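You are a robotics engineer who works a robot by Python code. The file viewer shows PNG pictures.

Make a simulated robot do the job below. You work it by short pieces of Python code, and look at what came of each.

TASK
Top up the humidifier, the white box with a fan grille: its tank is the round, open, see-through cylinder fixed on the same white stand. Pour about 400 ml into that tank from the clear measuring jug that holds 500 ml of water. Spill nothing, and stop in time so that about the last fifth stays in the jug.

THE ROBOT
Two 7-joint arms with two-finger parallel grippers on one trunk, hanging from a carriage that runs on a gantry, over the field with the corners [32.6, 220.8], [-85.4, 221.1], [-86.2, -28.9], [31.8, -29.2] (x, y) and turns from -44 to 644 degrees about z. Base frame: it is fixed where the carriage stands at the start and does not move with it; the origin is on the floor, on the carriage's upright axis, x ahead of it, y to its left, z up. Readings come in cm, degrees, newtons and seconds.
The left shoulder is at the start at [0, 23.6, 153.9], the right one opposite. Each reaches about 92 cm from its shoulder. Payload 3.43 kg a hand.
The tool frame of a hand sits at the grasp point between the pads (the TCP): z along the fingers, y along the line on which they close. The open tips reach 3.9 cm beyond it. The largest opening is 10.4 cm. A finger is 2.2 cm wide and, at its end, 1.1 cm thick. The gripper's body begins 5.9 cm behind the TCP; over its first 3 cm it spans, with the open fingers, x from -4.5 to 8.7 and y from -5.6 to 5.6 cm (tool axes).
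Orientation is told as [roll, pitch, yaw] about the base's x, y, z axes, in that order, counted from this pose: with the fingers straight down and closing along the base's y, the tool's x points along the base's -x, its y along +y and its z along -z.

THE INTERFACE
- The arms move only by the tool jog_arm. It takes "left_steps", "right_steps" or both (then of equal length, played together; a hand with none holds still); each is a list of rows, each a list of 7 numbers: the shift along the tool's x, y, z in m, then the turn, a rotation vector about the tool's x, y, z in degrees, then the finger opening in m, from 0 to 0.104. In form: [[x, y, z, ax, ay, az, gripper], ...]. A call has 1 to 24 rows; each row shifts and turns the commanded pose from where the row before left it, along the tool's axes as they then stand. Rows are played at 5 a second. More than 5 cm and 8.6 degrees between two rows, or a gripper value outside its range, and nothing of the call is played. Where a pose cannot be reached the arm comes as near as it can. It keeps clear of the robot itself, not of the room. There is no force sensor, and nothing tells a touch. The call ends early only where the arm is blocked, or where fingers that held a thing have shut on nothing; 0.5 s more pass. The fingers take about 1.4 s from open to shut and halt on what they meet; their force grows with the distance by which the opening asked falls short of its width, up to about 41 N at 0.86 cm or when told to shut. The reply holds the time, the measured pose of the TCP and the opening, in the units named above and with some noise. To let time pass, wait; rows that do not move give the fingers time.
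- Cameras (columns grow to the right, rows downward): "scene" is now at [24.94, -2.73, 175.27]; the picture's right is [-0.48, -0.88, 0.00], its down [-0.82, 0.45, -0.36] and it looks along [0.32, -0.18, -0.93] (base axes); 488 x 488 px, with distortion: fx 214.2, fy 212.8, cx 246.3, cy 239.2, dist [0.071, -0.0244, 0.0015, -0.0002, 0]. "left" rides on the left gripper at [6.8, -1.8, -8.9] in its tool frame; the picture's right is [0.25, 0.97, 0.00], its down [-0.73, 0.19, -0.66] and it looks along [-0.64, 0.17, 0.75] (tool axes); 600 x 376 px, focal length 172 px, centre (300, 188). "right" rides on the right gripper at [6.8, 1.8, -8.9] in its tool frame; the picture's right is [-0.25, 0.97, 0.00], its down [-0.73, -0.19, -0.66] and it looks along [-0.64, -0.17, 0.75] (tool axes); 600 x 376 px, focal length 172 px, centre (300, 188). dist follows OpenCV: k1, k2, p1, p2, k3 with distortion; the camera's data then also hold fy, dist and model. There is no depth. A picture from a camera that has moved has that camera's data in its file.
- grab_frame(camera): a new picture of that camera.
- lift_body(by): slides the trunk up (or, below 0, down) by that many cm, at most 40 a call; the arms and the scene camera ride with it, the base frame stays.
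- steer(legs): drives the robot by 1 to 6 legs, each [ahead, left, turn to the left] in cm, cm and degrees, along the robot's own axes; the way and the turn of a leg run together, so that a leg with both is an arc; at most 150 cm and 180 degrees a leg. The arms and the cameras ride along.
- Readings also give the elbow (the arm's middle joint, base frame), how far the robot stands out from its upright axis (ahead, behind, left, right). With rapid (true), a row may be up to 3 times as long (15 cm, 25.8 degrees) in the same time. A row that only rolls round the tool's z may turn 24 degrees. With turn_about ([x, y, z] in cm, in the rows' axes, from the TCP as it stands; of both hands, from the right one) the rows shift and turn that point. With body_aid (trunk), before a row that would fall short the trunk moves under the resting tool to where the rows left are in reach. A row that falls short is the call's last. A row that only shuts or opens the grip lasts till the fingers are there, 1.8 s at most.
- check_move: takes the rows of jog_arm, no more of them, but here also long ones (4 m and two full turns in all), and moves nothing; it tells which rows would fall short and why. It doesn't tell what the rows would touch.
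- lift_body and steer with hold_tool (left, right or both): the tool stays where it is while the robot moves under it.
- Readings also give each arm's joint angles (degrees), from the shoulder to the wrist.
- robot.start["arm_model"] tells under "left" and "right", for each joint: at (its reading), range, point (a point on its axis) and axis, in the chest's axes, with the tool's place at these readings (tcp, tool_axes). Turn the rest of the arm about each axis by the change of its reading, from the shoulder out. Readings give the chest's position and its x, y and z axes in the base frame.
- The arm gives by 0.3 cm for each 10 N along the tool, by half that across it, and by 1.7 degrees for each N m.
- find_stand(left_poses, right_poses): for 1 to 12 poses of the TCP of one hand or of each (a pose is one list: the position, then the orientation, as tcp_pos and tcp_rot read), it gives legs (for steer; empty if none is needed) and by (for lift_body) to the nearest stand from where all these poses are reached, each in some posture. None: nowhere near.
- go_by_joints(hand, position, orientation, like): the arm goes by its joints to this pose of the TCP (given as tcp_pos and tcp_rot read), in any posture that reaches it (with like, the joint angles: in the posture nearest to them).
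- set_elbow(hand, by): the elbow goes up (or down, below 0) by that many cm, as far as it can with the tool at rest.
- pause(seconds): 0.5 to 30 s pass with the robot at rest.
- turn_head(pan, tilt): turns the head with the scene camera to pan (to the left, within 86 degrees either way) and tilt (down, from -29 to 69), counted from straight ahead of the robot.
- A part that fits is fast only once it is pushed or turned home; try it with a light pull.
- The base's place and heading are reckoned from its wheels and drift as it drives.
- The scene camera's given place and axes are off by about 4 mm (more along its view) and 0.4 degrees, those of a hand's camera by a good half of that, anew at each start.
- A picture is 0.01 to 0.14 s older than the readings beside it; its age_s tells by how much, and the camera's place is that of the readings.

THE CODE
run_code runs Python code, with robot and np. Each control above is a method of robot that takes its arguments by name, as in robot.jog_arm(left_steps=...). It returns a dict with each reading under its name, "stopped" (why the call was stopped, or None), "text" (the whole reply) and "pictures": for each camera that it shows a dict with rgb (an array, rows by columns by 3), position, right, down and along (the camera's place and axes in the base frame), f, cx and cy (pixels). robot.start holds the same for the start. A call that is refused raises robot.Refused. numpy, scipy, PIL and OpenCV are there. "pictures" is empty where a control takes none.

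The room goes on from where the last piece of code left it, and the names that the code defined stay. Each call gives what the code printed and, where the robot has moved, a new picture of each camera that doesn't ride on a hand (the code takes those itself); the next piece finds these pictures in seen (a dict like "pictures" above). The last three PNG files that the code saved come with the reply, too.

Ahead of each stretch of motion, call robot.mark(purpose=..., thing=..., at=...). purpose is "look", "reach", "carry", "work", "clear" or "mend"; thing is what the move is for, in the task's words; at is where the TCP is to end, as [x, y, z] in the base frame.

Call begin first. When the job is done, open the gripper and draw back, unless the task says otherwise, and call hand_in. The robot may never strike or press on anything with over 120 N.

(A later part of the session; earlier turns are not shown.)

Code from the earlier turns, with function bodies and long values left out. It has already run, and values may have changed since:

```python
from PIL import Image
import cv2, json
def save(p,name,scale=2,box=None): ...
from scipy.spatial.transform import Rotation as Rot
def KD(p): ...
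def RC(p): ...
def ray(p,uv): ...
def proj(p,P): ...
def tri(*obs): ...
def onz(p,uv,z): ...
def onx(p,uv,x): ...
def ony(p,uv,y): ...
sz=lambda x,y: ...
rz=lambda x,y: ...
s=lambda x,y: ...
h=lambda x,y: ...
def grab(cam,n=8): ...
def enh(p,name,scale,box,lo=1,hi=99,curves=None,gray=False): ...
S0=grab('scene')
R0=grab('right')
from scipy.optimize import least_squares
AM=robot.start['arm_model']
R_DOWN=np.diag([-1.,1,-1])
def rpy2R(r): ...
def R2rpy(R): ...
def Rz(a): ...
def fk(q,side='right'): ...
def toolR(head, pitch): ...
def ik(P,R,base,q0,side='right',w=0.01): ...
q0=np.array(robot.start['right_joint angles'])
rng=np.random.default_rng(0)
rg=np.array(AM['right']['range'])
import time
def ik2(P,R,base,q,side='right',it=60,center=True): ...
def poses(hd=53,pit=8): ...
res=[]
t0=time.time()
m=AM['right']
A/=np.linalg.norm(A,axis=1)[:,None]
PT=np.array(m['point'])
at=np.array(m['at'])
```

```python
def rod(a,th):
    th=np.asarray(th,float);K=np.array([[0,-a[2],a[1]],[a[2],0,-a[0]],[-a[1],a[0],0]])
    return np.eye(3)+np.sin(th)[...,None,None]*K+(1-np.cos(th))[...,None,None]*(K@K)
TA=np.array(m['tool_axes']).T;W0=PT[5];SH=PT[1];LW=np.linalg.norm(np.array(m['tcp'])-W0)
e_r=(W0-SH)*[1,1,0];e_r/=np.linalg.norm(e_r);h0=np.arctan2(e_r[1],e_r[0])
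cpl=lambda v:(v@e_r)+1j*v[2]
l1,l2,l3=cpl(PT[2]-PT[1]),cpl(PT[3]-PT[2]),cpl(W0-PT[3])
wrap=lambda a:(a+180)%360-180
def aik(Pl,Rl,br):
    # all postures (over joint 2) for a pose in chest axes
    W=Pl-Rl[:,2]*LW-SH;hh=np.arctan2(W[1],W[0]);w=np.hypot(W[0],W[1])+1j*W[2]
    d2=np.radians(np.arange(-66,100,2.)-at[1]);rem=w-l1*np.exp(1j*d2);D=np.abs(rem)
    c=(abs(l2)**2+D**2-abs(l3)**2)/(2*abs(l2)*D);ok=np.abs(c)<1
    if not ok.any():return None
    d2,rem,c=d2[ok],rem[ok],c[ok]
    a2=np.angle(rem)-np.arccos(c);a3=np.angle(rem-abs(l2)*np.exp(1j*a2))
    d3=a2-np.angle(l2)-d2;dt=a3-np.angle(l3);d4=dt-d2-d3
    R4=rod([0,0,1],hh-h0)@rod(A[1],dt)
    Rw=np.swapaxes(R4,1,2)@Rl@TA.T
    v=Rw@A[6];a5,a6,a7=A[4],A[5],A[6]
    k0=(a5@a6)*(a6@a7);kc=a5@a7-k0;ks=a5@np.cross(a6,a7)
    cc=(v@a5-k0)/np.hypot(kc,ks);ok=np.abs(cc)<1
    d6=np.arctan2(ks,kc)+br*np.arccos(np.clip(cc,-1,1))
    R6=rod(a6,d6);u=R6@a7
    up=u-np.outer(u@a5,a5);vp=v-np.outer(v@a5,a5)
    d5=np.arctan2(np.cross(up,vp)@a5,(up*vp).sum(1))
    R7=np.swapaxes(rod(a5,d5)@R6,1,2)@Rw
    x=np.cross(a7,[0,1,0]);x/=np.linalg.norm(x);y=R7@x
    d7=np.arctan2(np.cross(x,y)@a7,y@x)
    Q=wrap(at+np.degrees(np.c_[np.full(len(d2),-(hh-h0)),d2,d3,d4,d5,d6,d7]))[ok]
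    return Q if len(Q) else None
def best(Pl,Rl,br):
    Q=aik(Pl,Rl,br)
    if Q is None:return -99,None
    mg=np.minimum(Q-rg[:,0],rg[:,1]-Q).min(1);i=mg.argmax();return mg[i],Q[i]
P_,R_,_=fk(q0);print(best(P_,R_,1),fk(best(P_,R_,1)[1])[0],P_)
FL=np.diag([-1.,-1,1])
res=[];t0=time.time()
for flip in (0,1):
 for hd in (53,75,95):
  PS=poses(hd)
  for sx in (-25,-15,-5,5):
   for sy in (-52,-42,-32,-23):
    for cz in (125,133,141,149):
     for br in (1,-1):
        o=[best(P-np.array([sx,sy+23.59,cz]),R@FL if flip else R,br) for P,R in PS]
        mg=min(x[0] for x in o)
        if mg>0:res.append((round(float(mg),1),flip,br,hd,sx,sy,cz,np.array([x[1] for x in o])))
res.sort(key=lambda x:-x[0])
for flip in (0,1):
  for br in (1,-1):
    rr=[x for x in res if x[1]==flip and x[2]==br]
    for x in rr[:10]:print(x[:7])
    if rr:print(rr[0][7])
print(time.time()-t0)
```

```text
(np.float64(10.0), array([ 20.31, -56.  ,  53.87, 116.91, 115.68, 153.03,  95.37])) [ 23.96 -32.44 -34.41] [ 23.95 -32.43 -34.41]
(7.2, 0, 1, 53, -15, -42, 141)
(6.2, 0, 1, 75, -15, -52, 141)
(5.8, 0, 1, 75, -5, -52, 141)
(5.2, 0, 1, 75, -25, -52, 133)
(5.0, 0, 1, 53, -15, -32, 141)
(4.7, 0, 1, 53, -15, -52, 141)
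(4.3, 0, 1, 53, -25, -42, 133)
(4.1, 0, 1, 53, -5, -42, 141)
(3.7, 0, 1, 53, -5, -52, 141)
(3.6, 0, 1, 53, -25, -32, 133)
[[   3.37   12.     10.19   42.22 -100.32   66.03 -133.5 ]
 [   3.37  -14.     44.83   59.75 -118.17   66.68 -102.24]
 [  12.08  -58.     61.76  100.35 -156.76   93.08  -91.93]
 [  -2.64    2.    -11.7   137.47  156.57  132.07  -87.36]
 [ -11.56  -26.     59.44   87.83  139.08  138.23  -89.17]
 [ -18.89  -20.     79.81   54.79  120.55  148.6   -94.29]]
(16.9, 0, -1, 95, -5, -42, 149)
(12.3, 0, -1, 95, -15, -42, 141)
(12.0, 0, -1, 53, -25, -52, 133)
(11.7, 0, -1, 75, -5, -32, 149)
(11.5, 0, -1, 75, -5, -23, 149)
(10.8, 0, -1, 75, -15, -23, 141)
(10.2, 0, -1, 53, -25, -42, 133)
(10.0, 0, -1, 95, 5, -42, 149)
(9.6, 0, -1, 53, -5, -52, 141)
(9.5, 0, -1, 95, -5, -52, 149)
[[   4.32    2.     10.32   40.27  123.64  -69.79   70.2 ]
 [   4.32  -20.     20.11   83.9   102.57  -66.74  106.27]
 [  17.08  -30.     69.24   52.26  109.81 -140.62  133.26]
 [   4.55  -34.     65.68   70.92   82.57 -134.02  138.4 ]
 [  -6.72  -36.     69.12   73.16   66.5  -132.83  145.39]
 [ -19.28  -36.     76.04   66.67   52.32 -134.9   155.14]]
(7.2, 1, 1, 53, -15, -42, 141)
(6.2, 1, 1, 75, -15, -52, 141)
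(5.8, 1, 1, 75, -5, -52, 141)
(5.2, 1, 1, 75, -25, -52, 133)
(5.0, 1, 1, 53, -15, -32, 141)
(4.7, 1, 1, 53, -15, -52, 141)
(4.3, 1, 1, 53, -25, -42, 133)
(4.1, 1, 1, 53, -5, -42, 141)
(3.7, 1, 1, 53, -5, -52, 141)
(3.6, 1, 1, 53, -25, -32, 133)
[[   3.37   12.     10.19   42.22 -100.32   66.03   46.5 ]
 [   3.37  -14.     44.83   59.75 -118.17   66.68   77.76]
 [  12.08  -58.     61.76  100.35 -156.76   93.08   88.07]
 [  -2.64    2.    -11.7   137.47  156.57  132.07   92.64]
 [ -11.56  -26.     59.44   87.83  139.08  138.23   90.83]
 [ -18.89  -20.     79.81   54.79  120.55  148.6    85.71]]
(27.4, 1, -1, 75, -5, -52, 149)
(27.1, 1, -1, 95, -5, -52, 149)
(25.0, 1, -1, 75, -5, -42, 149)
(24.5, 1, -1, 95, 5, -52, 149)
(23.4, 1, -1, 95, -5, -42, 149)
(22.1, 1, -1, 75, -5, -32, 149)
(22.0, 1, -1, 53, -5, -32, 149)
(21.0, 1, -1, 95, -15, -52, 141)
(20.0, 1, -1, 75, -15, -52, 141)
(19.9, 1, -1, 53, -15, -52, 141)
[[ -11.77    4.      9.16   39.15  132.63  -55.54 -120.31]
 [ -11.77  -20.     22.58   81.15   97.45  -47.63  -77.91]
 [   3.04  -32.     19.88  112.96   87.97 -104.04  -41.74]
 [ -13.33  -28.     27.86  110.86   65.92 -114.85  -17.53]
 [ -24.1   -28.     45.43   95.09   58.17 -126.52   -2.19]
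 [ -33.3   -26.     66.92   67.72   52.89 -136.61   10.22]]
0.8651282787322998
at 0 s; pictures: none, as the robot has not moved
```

```python
res=[]
for hd in (75,85,95,105):
  PS=poses(hd);PS[2]=poses((hd+53)/2+5)[2]
  for sx in (-14,-10,-6,-2,2):
   for sy in (-50,-45,-40,-35,-30,-24):
    for cz in (142,145,148,151):
        o=[best(P-np.array([sx,sy+23.59,cz]),R,-1) for P,R in PS]
        mg=min(x[0] for x in o)
        if mg>0:res.append((round(float(mg),1),hd,sx,sy,cz,np.array([x[1] for x in o])))
res.sort(key=lambda x:-x[0])
for x in res[:20]:print(x[:5])
print(res[0][5])
base=np.array([-11,-19,147,15.])
def toloc(P,R,base): B=Rz(base[3]);return B.T@(P-base[:3]),B.T@R
Rp=toolR(53,15);Pp=np.array([43,-27.7,89])-Rz(53)[:,0]*13+[0,0,8]
mg,qp=best(*toloc(Pp,Rp,base),-1);print(Pp,mg,qp)
for u in np.linspace(0,1,11):
    q=q0+(qp-q0)*u;P_,R_,pts=fk(q);B=Rz(base[3]);print(B@P_+base[:3],B@R_[:,2],'wrist',B@pts[5]+base[:3])
```

```text
(25.9, 105, -6, -40, 151)
(25.5, 105, -6, -45, 151)
(25.0, 105, -10, -45, 148)
(24.5, 105, -10, -40, 148)
(24.3, 105, -2, -40, 151)
(23.6, 105, -14, -45, 145)
(23.2, 95, -10, -35, 148)
(22.7, 105, -6, -50, 151)
(22.6, 105, -10, -50, 148)
(22.5, 105, -2, -45, 151)
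(22.2, 95, -6, -40, 151)
(22.1, 105, -14, -40, 145)
(22.0, 95, -2, -35, 151)
(21.9, 95, -6, -35, 151)
(21.9, 105, -6, -35, 151)
(21.8, 105, -14, -50, 145)
(21.6, 105, -6, -45, 148)
(21.4, 95, -6, -35, 148)
(21.4, 105, -6, -40, 148)
(21.3, 105, 2, -40, 151)
[[   7.33   14.      2.02   30.08  126.4   -74.57   65.34]
 [   7.33  -18.     22.3    76.38  105.45  -70.04  103.17]
 [  22.23  -34.     56.29   70.41  105.4  -132.86  132.21]
 [   5.64  -22.     64.42   55.94   83.99 -138.11  129.28]
 [  -4.15  -26.     63.96   65.86   67.92 -135.2   134.22]
 [ -16.01  -28.     65.92   68.3    52.34 -134.84  141.84]]
[ 35.18 -38.08  97.  ] 42.0 [ 39.95 -24.    16.23  83.13 104.33 -89.21 104.79]
[ 20.53 -44.13 112.59] [ 0.  0. -1.] wrist [ 20.5  -44.14 134.04]
[ 22.8  -52.57 110.76] [ 0.05 -0.34 -0.94] wrist [ 21.66 -45.17 130.86]
[ 26.12 -59.48 111.12] [ 0.16 -0.62 -0.77] wrist [ 22.62 -46.26 127.65]
[ 30.41 -63.91 112.7 ] [ 0.33 -0.77 -0.55] wrist [ 23.36 -47.38 124.41]
[ 35.28 -65.39 114.39] [ 0.53 -0.79 -0.32] wrist [ 23.9  -48.52 121.18]
[ 40.01 -63.91 115.18] [ 0.74 -0.66 -0.13] wrist [ 24.22 -49.66 117.95]
[ 43.71 -59.94 114.4 ] [ 0.9  -0.43 -0.02] wrist [ 24.32 -50.77 114.76]
[ 45.53 -54.3  111.82] [ 0.99 -0.11  0.01] wrist [ 24.22 -51.84 111.6 ]
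[ 44.8  -48.06 107.66] [ 0.97  0.22 -0.04] wrist [ 23.91 -52.86 108.51]
[ 41.27 -42.31 102.48] [ 0.83  0.53 -0.14] wrist [ 23.4  -53.79 105.49]
[ 35.17 -38.08  97.  ] [ 0.58  0.77 -0.26] wrist [ 22.71 -54.63 102.55]
at 0 s; pictures: none, as the robot has not moved
```

```python
robot.mark(purpose='reach',thing='clear measuring jug',at=[43,-27.7,89])
o=robot.steer(legs=[[-14.2,-12.8,10]]);print(o['stopped'])
o=robot.lift_body(by=-6.5);print(o['text'])
S1=grab('scene',10);R1=grab('right',10);L1=grab('left',4)
c=proj(S1,[43,-22,86])[0].astype(int);print(c);bS1=(c[0]-45,c[1]-50,c[0]+45,c[1]+50)
enh(S1,'a.png',11,bS1,2,98)
c=proj(R1,[43,-22,86])[0].astype(int);print(c);bR1=(c[0]-80,c[1]-80,c[0]+80,c[1]+80)
enh(R1,'b.png',7,bR1,2,98)
save(L1,'c.png',2)
```

```text
None
t: 3.1
left_tcp_pos: [20.06, 27.05, 109.67]
left_tcp_rot: [0.0, -0.1, 10.0]
left_finger_gap: 10.4
left_joint angles: [15.4, -25.0, 56.1, 80.1, 122.5, 144.7, 107.1]
left_elbow: [-12.83, 11.29, 120.92]
right_tcp_pos: [16.2, -41.61, 112.97]
right_tcp_rot: [0.0, 0.0, 9.9]
right_finger_gap: 10.39
right_joint angles: [20.3, -50.3, 46.4, 120.6, 110.5, 158.8, 90.2]
right_elbow: [-18.4, -35.52, 120.78]
trunk travel left (down, up): [-48.7, 15.3]
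robot x, y, heading: [-12.74, -13.97, 9.8]
stands out: [45.5, 20.4, 41.1, 39.0]
chest position: [-12.89, -13.79, 147.48]
chest axes: [[0.9847, 0.174, 0.0], [-0.174, 0.9847, 0.0], [0.0, 0.0, 1.0]]
head pan, tilt: [-28.9, 68.8]
[244 238]
[377 190]
at 3 s; pictures: scene, a.png, b.png, c.png
```

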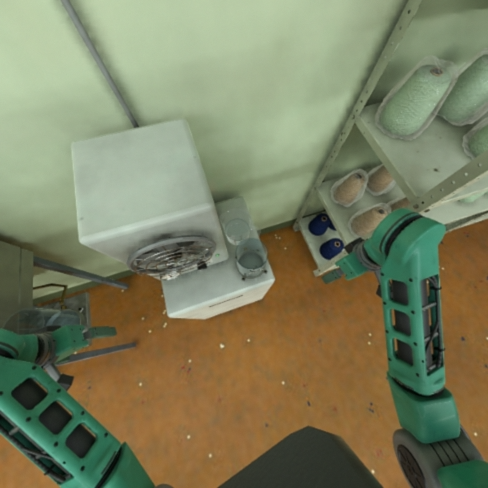

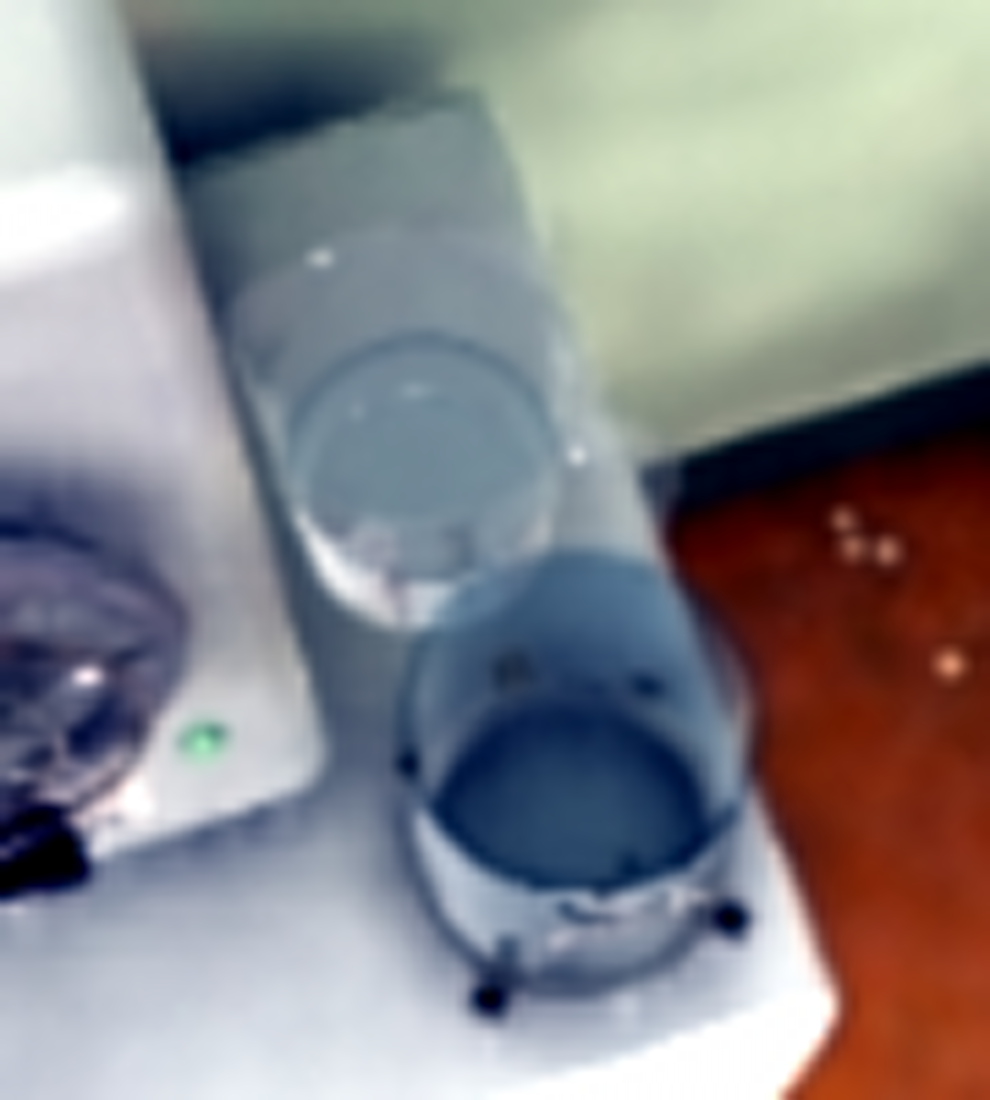

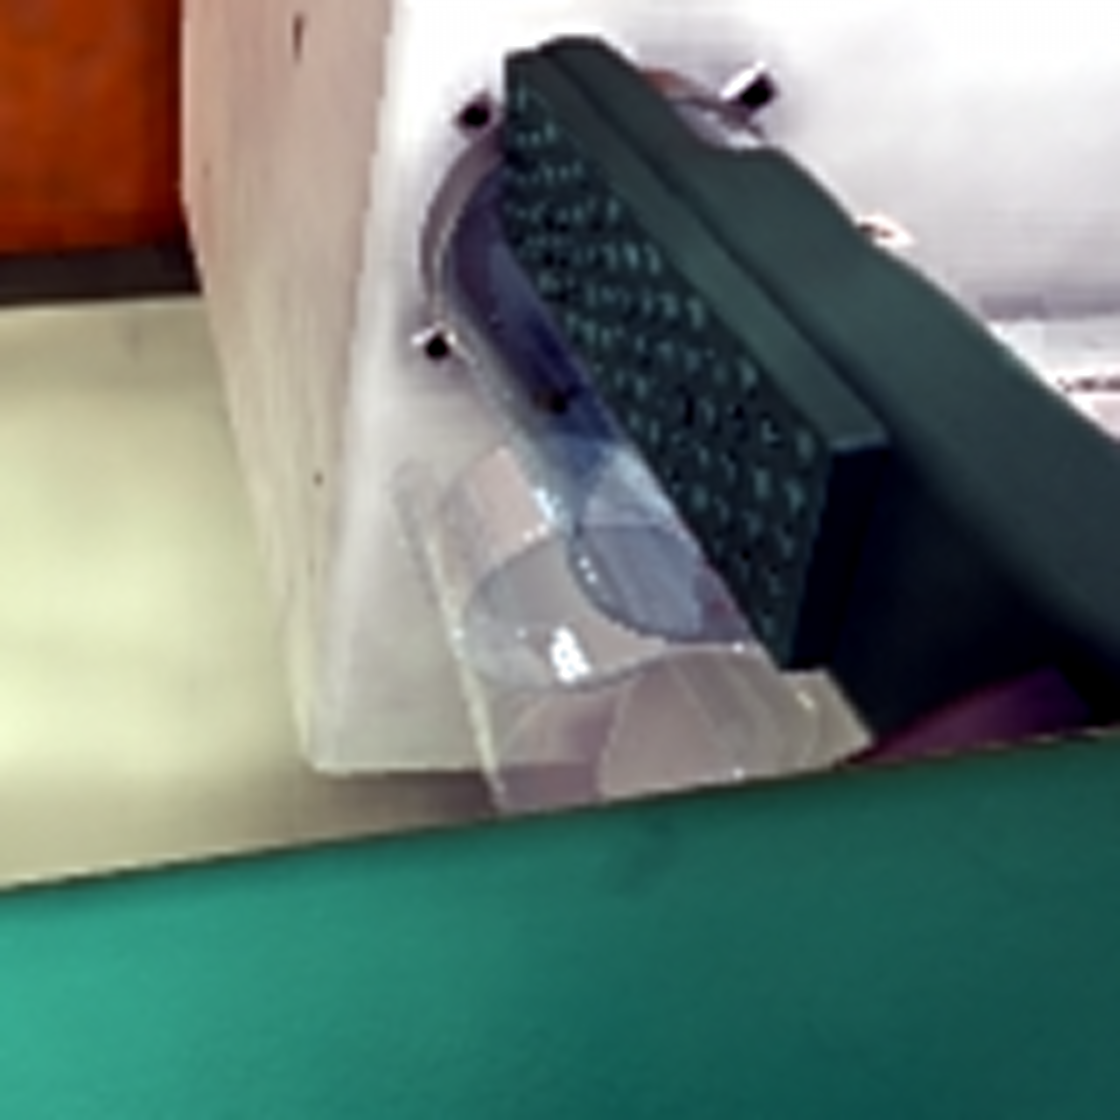

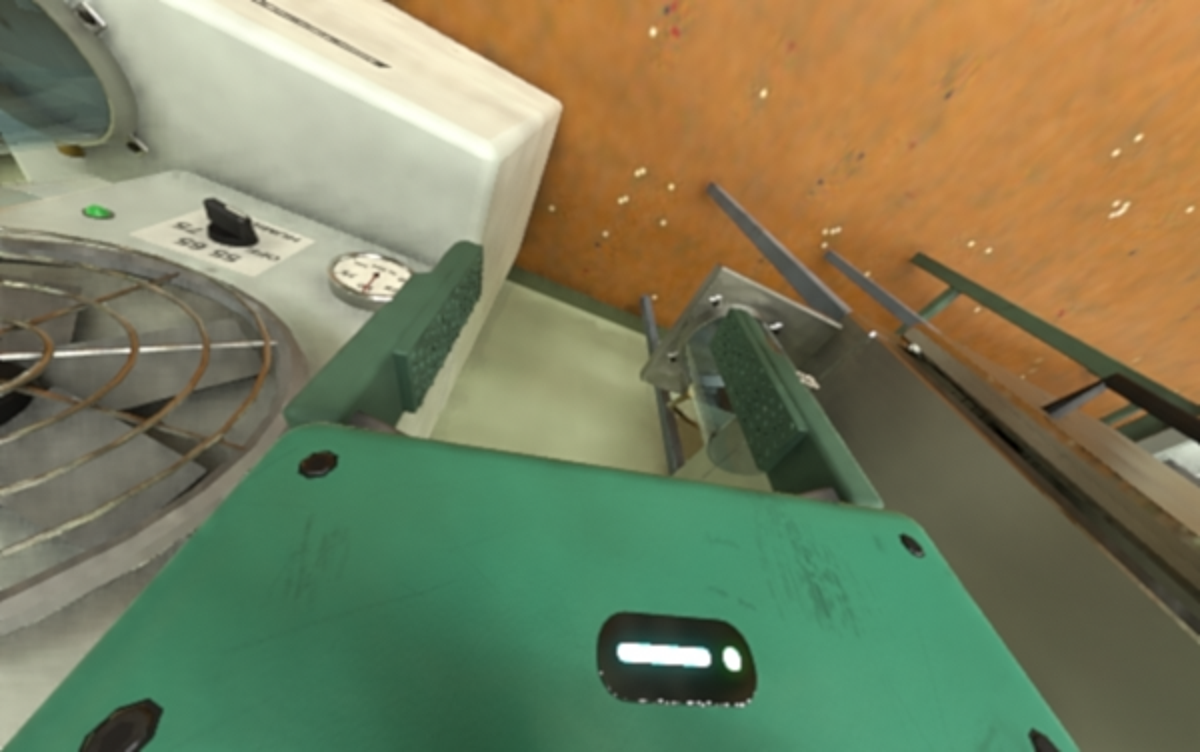

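```python
def Z(box,sc): return lambda x,y:(box[0]+x/sc-.5,box[1]+y/sc-.5)
s1=Z(bS1,11);r1=Z(bR1,7)
print('FR',tri((S0,sz(698,878)),(R0,rz(277,315)),(S1,s1(729,917)),(R1,r1(478,113))),tri((R0,rz(277,315)),(R1,r1(478,113))))
print('FL',tri((S0,sz(503,982)),(R0,rz(560,232)),(S1,s1(490,997)),(R1,r1(755,92)),(L1,h(90,17))),tri((R0,rz(560,232)),(R1,r1(755,92))))
print('BR',tri((S0,sz(578,680)),(R0,rz(305,580)),(S1,s1(648,685)),(R1,r1(436,347))),tri((R0,rz(305,580)),(R1,r1(436,347))))
print('shelf board front corner',tri((S0,s(1065,527)),(S1,(414,208))),'back',tri((S0,s(880,340)),(S1,(354,119))))
print('box top FR',tri((S0,s(636,622)),(S1,(214,204))),'BR',tri((S0,s(517,417)),(S1,(186,120))))
print('handle low',tri((R0,rz(305,705)),(R1,r1(410,475))))
print('handle top',tri((S0,sz(585,495)),(S1,s1(660,490)),(R0,rz(340,836)),(R1,r1(568,655))))
def rd(o=None):
    return o
cur=o
def getbase(o):
    ax=np.array(o['chest axes']);return np.r_[o['chest position'],np.degrees(np.arctan2(ax[0,1],ax[0,0]))]
base=getbase(o);q0=np.array(o['right_joint angles'])
Rp=toolR(58,8);Pp=np.array([43,-27.7,89])-Rz(58)[:,0]*11+[0,0,4]
mg,qp=best(*toloc(Pp,Rp,base),-1);print(Pp,mg,qp,R2rpy(Rp))
for u in np.linspace(0,1,11):
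    q=q0+(qp-q0)*u;P_,R_,pts=fk(q);B=Rz(base[3]);print(B@P_+base[:3],B@R_[:,2],'wrist',B@pts[5]+base[:3],'tips',B@(P_+R_@[0,6.3,3.9])+base[:3],B@(P_+R_@[0,-6.3,3.9])+base[:3])
save(R1,'c.png',2)
```

```text
FR (array([ 28.13, -26.11,  78.33]), [0.57, 0.63, 0.84, 0.75]) (array([ 27.71, -25.71,  77.56]), [0.04, 0.04])
FL (array([ 28.33, -16.11,  77.57]), [0.83, 0.72, 0.92, 0.75, 0.36]) (array([ 27.75, -15.65,  77.46]), [0.01, 0.01])
BR (array([ 38.27, -26.3 ,  77.87]), [0.66, 0.73, 0.85, 0.79]) (array([ 37.36, -26.04,  78.23]), [0.05, 0.05])
shelf board front corner (array([ 27.39, -72.45, 109.14]), [0.5, 0.5]) back (array([ 65.14, -71.35, 110.78]), [0.04, 0.04])
box top FR (array([ 39.45, -13.16, 124.04]), [0.35, 0.35]) BR (array([ 68.93, -13.5 , 123.31]), [0.09, 0.09])
handle low (array([ 41.48, -27.16,  81.3 ]), [0.17, 0.17])
handle top (array([ 41.17, -26.64,  93.34]), [1.78, 0.44, 1.16, 1.89])
[ 37.17 -37.03  93.  ] 43.99045359398457 [ 37.46  -2.    17.99  46.31 115.28 -98.88  93.26] [   0.   82. -122.]
[ 16.35 -41.59 112.89] [ 0. -0. -1.] wrist [ 16.34 -41.58 134.34] tips [ 15.26 -35.39 108.99] [ 17.45 -47.79 108.99]
[ 19.06 -50.18 109.86] [ 0.01 -0.34 -0.94] wrist [ 18.74 -42.87 130.02] tips [ 16.76 -46.03 104.17] [ 21.48 -56.99 108.21]
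[ 23.22 -57.29 108.84] [ 0.11 -0.61 -0.79] wrist [ 20.85 -44.25 125.71] tips [ 20.09 -55.8  102.29] [ 27.22 -63.52 109.26]
[ 28.7  -61.98 108.87] [ 0.28 -0.76 -0.59] wrist [ 22.63 -45.69 121.44] tips [ 25.41 -63.32 102.37] [ 34.2  -66.56 110.8 ]
[ 34.89 -63.72 108.94] [ 0.5  -0.77 -0.39] wrist [ 24.09 -47.17 117.26] tips [ 32.27 -67.59 103.19] [ 41.44 -65.88 111.66]
[ 40.84 -62.49 108.29] [ 0.73 -0.65 -0.23] wrist [ 25.22 -48.64 113.21] tips [ 39.7  -68.19 103.7 ] [ 47.67 -61.83 111.09]
[ 45.46 -58.7  106.54] [ 0.91 -0.4  -0.13] wrist [ 26.01 -50.09 109.31] tips [ 46.38 -65.24 103.18] [ 51.61 -55.29 108.88]
[ 47.77 -53.17 103.72] [ 0.99 -0.08 -0.09] wrist [ 26.47 -51.48 105.6 ] tips [ 51.   -59.44 101.45] [ 52.29 -47.51 105.3 ]
[ 47.15 -46.96 100.19] [ 0.96  0.27 -0.09] wrist [ 26.6  -52.78 102.12] tips [ 52.48 -51.89  98.73] [ 49.29 -39.9  100.95]
[ 43.48 -41.22  96.47] [ 0.8   0.59 -0.11] wrist [ 26.41 -53.98  98.91] tips [ 50.3  -43.97  95.55] [ 42.87 -33.84  96.5 ]
[ 37.17 -37.03  93.  ] [ 0.52  0.84 -0.14] wrist [ 25.91 -55.04  95.99] tips [ 44.56 -37.09  92.46] [ 33.87 -30.41  92.46]
at 3 s; pictures: c.png
```

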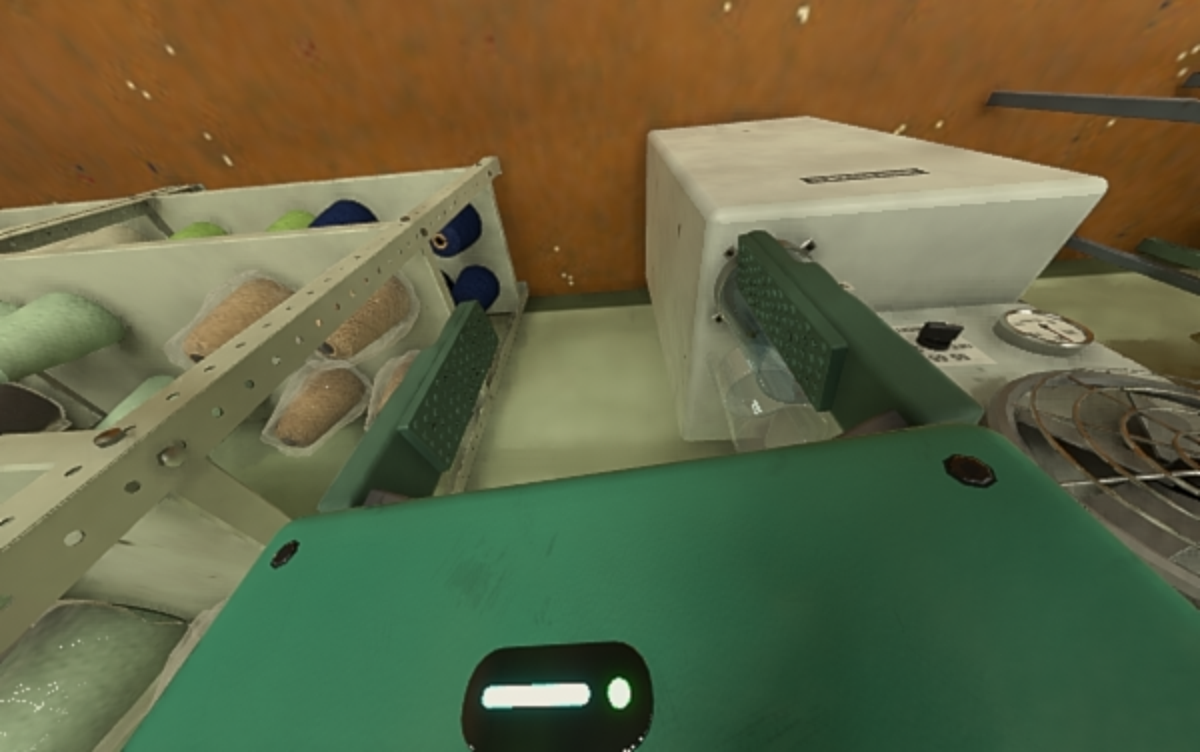

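```python
print('shelf bolt',tri((R0,h(155,395)),(R1,h(173,455))))
Rp=toolR(36,10);Pp=np.array([16,-48.5,103])+Rp[:,2]*LW
mg,qp=best(*toloc(Pp,Rp,base),-1);print(Pp,mg,qp,R2rpy(Rp))
for u in np.linspace(0,1,11):
    q=q0+(qp-q0)*u;P_,R_,pts=fk(q);B=Rz(base[3]);print(B@P_+base[:3],'wrist',B@pts[5]+base[:3],'tips',B@(P_+R_@[0,6.3,3.9])+base[:3],B@(P_+R_@[0,-6.3,3.9])+base[:3],'cam',B@(P_+R_@[9,0,-9])+base[:3])
```

```text
shelf bolt (array([ 27.49, -73.88, 106.64]), [0.04, 0.04])
[ 33.09 -36.08  99.28] 38.0 [ 34.87 -28.    13.52  89.09 106.57 -69.84  97.19] [  -0.   80. -144.]
[ 16.35 -41.59 112.89] wrist [ 16.34 -41.58 134.34] tips [ 15.26 -35.39 108.99] [ 17.45 -47.79 108.99] cam [  7.48 -43.15 121.89]
[ 17.53 -49.28 110.86] wrist [ 17.2  -42.42 131.19] tips [ 15.46 -44.91 105.24] [ 19.73 -56.13 109.09] cam [  8.93 -49.33 120.24]
[ 19.81 -55.77 110.67] wrist [ 17.87 -43.27 128.  ] tips [ 17.   -53.79 104.11] [ 23.31 -62.29 110.94] cam [ 11.25 -54.61 120.02]
[ 23.17 -60.3  111.58] wrist [ 18.33 -44.11 124.79] tips [ 20.09 -60.92 104.88] [ 28.02 -65.57 113.49] cam [ 14.45 -58.39 120.65]
[ 27.35 -62.4  112.75] wrist [ 18.58 -44.92 121.57] tips [ 24.58 -65.48 106.61] [ 33.31 -65.68 115.69] cam [ 18.33 -60.28 121.48]
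[ 31.77 -61.91 113.39] wrist [ 18.63 -45.7  118.36] tips [ 29.96 -66.99 108.31] [ 38.37 -62.73 116.67] cam [ 22.45 -60.16 121.88]
[ 35.7  -59.02 112.94] wrist [ 18.49 -46.42 115.18] tips [ 35.42 -65.37 109.14] [ 42.25 -57.24 115.93] cam [ 26.24 -58.13 121.41]
[ 38.35 -54.21 111.12] wrist [ 18.14 -47.08 112.03] tips [ 39.99 -60.97 108.57] [ 44.06 -50.04 113.34] cam [ 29.07 -54.55 119.83]
[ 39.03 -48.2  107.99] wrist [ 17.61 -47.65 108.95] tips [ 42.7  -54.45 106.44] [ 43.15 -42.16 109.2 ] cam [ 30.38 -49.95 117.16]
[ 37.3  -41.86 103.88] wrist [ 16.89 -48.13 105.93] tips [ 42.8  -46.74 102.95] [ 39.23 -34.71 104.06] cam [ 29.79 -45.   113.66]
[ 33.09 -36.08  99.27] wrist [ 16.  -48.5 103. ] tips [ 39.9  -38.92  98.6 ] [ 32.49 -28.73  98.6 ] cam [ 27.18 -40.37 109.7 ]
at 3 s; pictures: none, as the robot has not moved
```

```python
Rp=toolR(15,8);Pp=np.array([18,-46.5,104])+Rp[:,2]*LW
mg,qp=best(*toloc(Pp,Rp,base),-1);print(Pp,mg,qp,R2rpy(Rp))
B=Rz(base[3]);P0=np.array(cur['right_tcp_pos']);dl=(Pp-P0)/np.linalg.norm(Pp-P0);dev=[];ym=[]
for u in np.linspace(0,1,21):
    P_,R_,pts=fk(q0+(qp-q0)*u);X=B@P_+base[:3]-P0;dev.append(np.linalg.norm(X-dl*(X@dl)));ym+= [(B@(P_+R_@[0,k,3.9])+base[:3])[1] for k in (6.3,-6.3)]
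print(max(dev),min(ym))
robot.mark(purpose='reach',thing='clear measuring jug',at=[43,-27.7,89])
cur=robot.go_by_joints(hand='right',position=Pp.tolist(),orientation=R2rpy(Rp).tolist(),like=qp.tolist());print(cur['text'])
R2=grab('right',10);save(R2,'a.png',2)
c=proj(R2,[44,-22,87])[0].astype(int);print(c);bR2=(max(0,c[0]-100),max(0,c[1]-100),c[0]+100,c[1]+100)
enh(R2,'b.png',6,bR2,2,98)
```

```text
[ 38.52 -41.   101.01] 38.0 [ 29.51 -28.    16.04  88.19 106.29 -39.84  87.53] [   0.   82. -165.]
20.76444709284078 -66.08835195048623
t: 8.0
left_tcp_pos: [20.2, 27.06, 109.58]
left_tcp_rot: [0.0, -0.1, 10.0]
left_finger_gap: 10.4
left_joint angles: [15.4, -25.0, 56.1, 80.1, 122.5, 144.6, 107.2]
left_elbow: [-12.99, 11.46, 120.87]
right_tcp_pos: [38.46, -41.08, 100.98]
right_tcp_rot: [-0.1, 81.9, -165.1]
right_finger_gap: 10.39
right_joint angles: [29.5, -28.4, 17.0, 87.6, 106.2, -39.7, 87.5]
right_elbow: [-15.63, -34.65, 116.88]
trunk travel left (down, up): [-48.7, 15.3]
robot x, y, heading: [-12.74, -13.97, 9.8]
stands out: [50.5, 15.4, 41.1, 43.3]
chest position: [-12.89, -13.79, 147.43]
chest axes: [[0.9847, 0.174, 0.0], [-0.174, 0.9847, 0.0], [0.0, 0.0, 1.0]]
head pan, tilt: [-28.9, 68.8]
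[226 208]
at 8 s; pictures: scene, a.png, b.png
```

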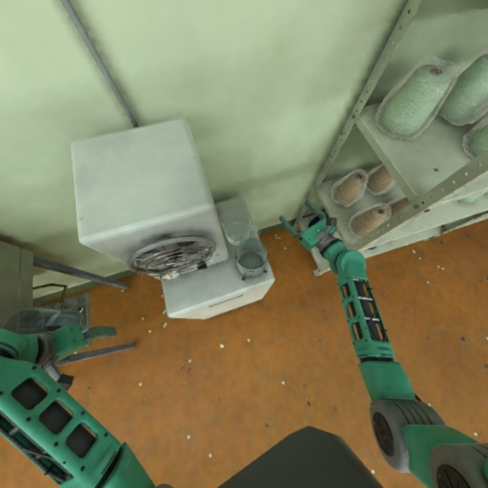

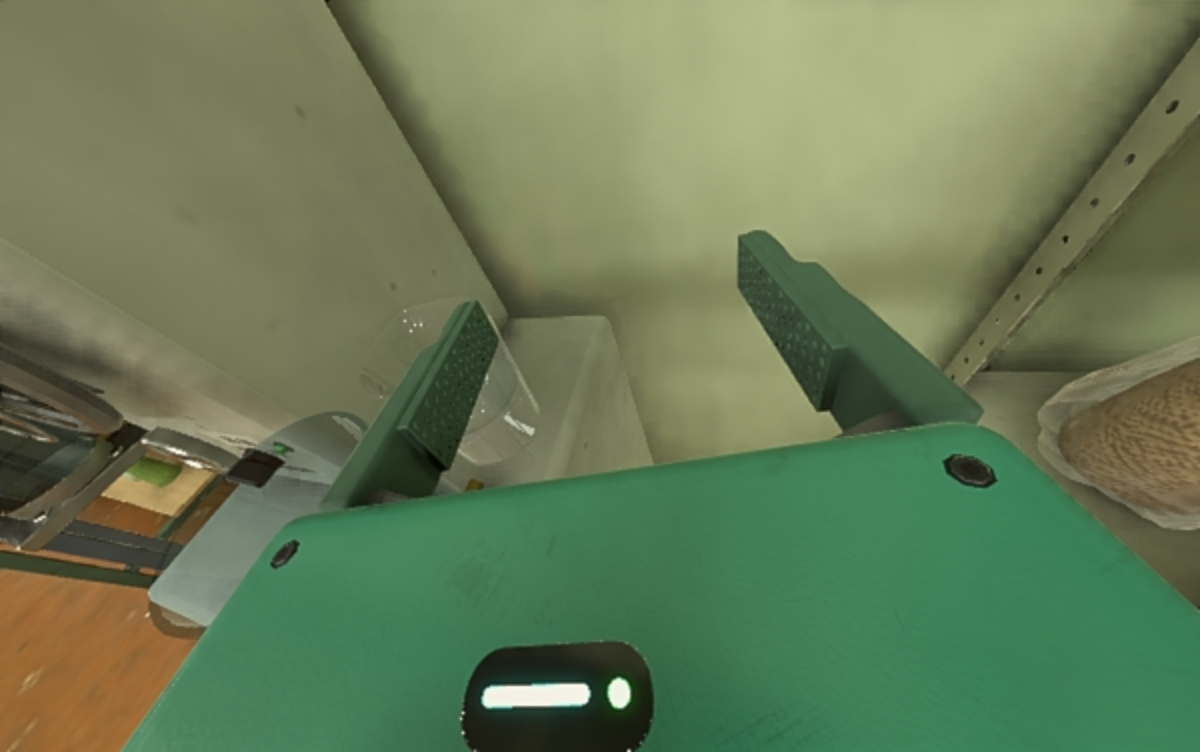

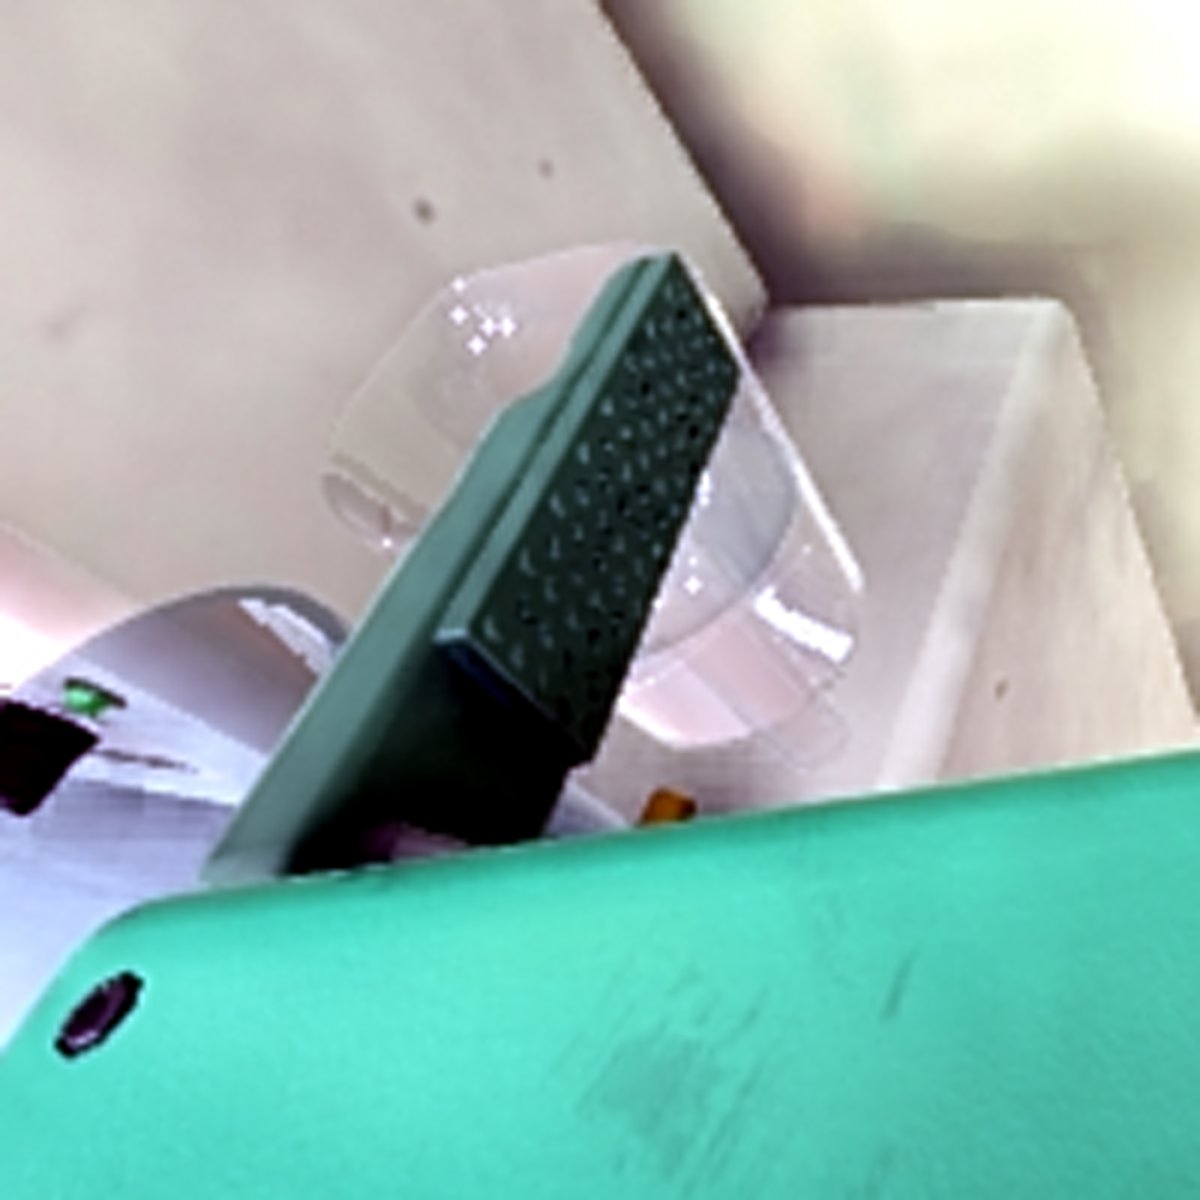

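```python
from scipy.spatial.transform import Slerp
CMD=[Pp.copy(),Rp.copy(),10.4]
def meas(o): return np.array(o['right_tcp_pos']),rpy2R(o['right_tcp_rot'])
def mkrows(path,start=None):
    P,R,_=start or CMD;rows=[]
    for P2,R2_,g in path:
        rows.append([*(R.T@(P2-P)/100),*np.degrees(Rot.from_matrix(R.T@R2_).as_rotvec()),g/100]);P,R=P2,R2_
    return [[float(v) for v in r_] for r_ in rows]
def line(P2,R2_,g,n,start=None,ease=True):
    P,R,g0=start or CMD;sl=Slerp([0,1],Rot.from_matrix([R,R2_]));out=[]
    for u in np.arange(1,n+1)/n:
        if ease:u=min(1,.5*u+.5*(3*u*u-2*u**3))
        out.append((P+(np.array(P2)-P)*u,sl(u).as_matrix(),g0+(g-g0)*u))
    return out
def play(path,check=True):
    global cur,CMD
    rows=mkrows(path)
    if check: print('check:',robot.check_move(right_steps=rows)['text'][:300])
    cur=robot.jog_arm(right_steps=rows);CMD=list(path[-1])
    P,R=meas(cur);print('t',cur['t'],'stopped',cur['stopped'],'P',P,'err',P-CMD[0],np.degrees(Rot.from_matrix(CMD[1].T@R).as_rotvec()),'gap',cur['right_finger_gap'],cur['right_joint angles'],'chest',cur['chest position'])
    return cur
play(line([37.2,-37,93.5],toolR(55,8),8.5,9))
R3=grab('right',10);save(R3,'a.png',2)
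c=proj(R3,[46,-23,88])[0].astype(int);print(c);bR3=(max(0,c[0]-80),max(0,c[1]-85),c[0]+80,c[1]+75)
enh(R3,'b.png',7,bR3,8,99)
```

```text
check: every row is in reach
t 10.5 stopped None P [ 37.2  -37.06  93.5 ] err [ 0.   -0.06  0.  ] [-0.08  0.1   0.22] gap 8.54 [37.3, -1.6, 9.8, 56.7, 114.8, -95.4, 94.8] chest [-12.88, -13.8, 147.43]
[300 125]
at 10 s; pictures: scene, a.png, b.png
```

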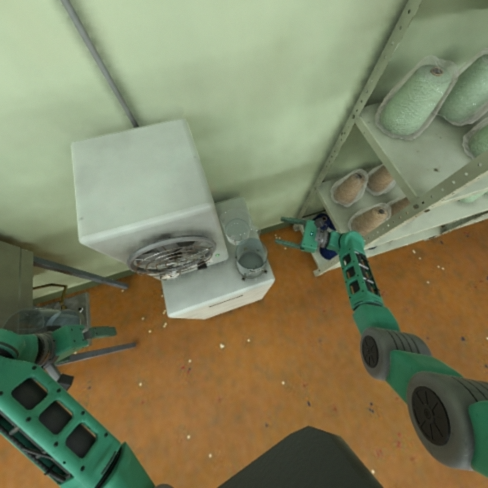

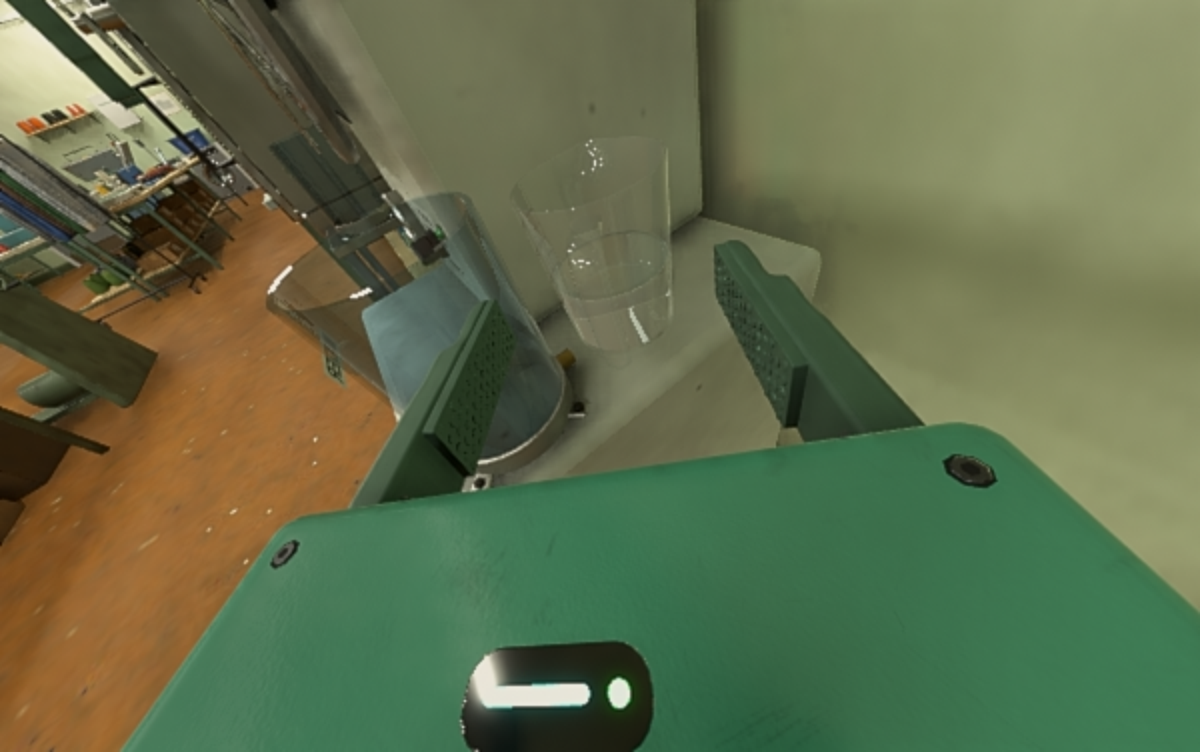

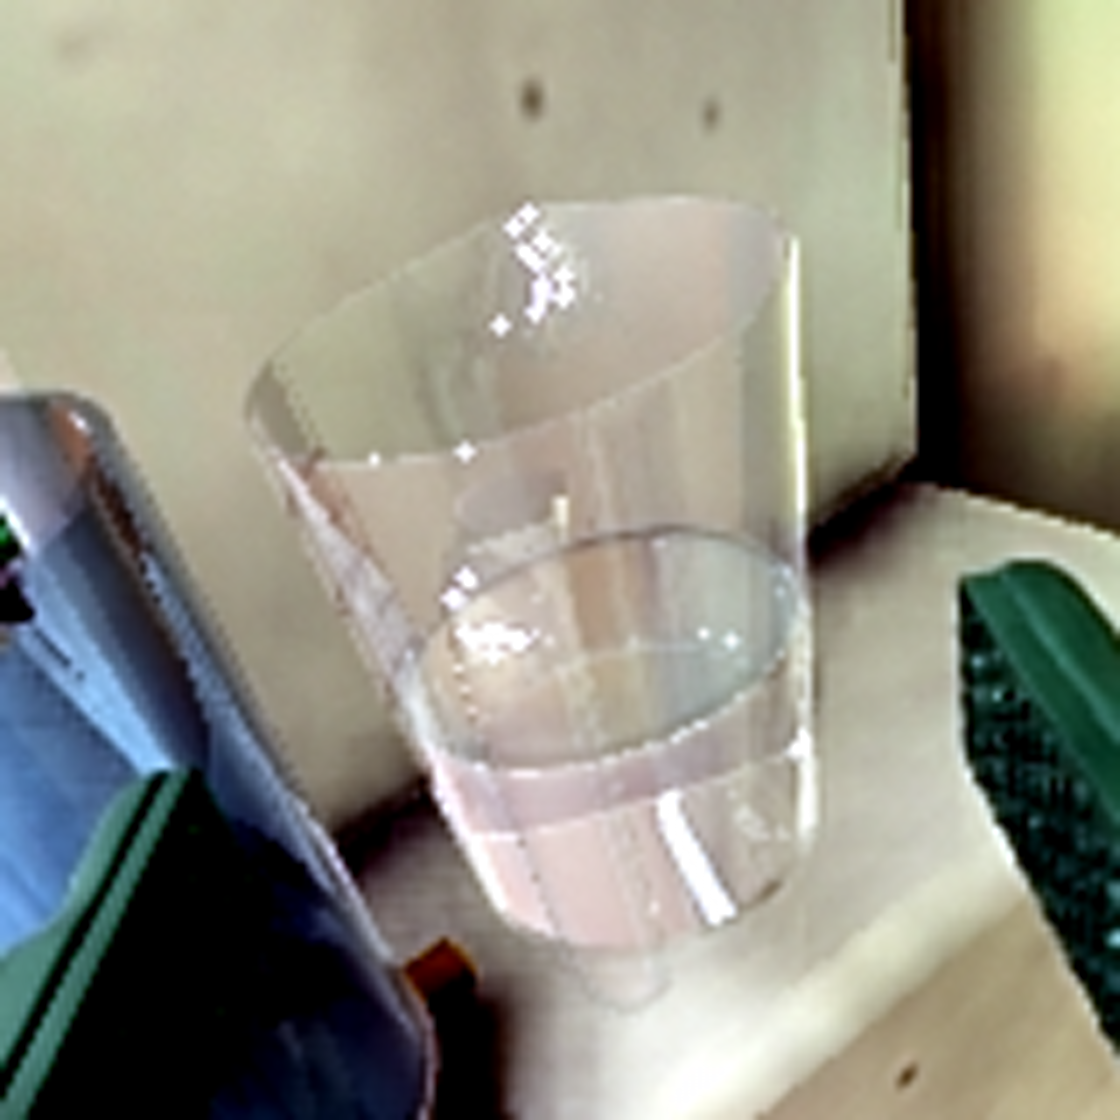

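```python
def hp(p,name,scale,box,sig=4,gain=6,curves=None):
    a=np.asarray(p['rgb'],np.float32)
    g=a-cv2.medianBlur(a.astype(np.uint8),2*sig+1).astype(np.float32)*0.85
    g=g[box[1]:box[3],box[0]:box[2]];g=g-np.median(g,axis=(0,1))
    a=cv2.resize(np.clip(128+g*gain,0,255).astype(np.float32),None,fx=scale,fy=scale,interpolation=cv2.INTER_CUBIC)
    a=np.ascontiguousarray(np.clip(a,0,255).astype(np.uint8))
    for c,col in (curves or []):
        uv=(proj(p,c)+.5-np.array(box[:2]))*scale
        for q in uv:
            if np.all(np.isfinite(q)) and np.all(np.abs(q)<1e4): cv2.circle(a,(int(round(q[0])),int(round(q[1]))),1,col,-1)
    Image.fromarray(a).save(name)
R3=grab('right',30)
b3=(250,60,350,192);hp(R3,'a.png',9,b3,6,7)
b2=(175,140,280,245);hp(R2,'b.png',10,b2,6,7)
b1=(345,165,425,230);hp(R1,'c.png',13,b1,6,6)
```

```text
at 10 s; pictures: a.png, b.png, c.png
```

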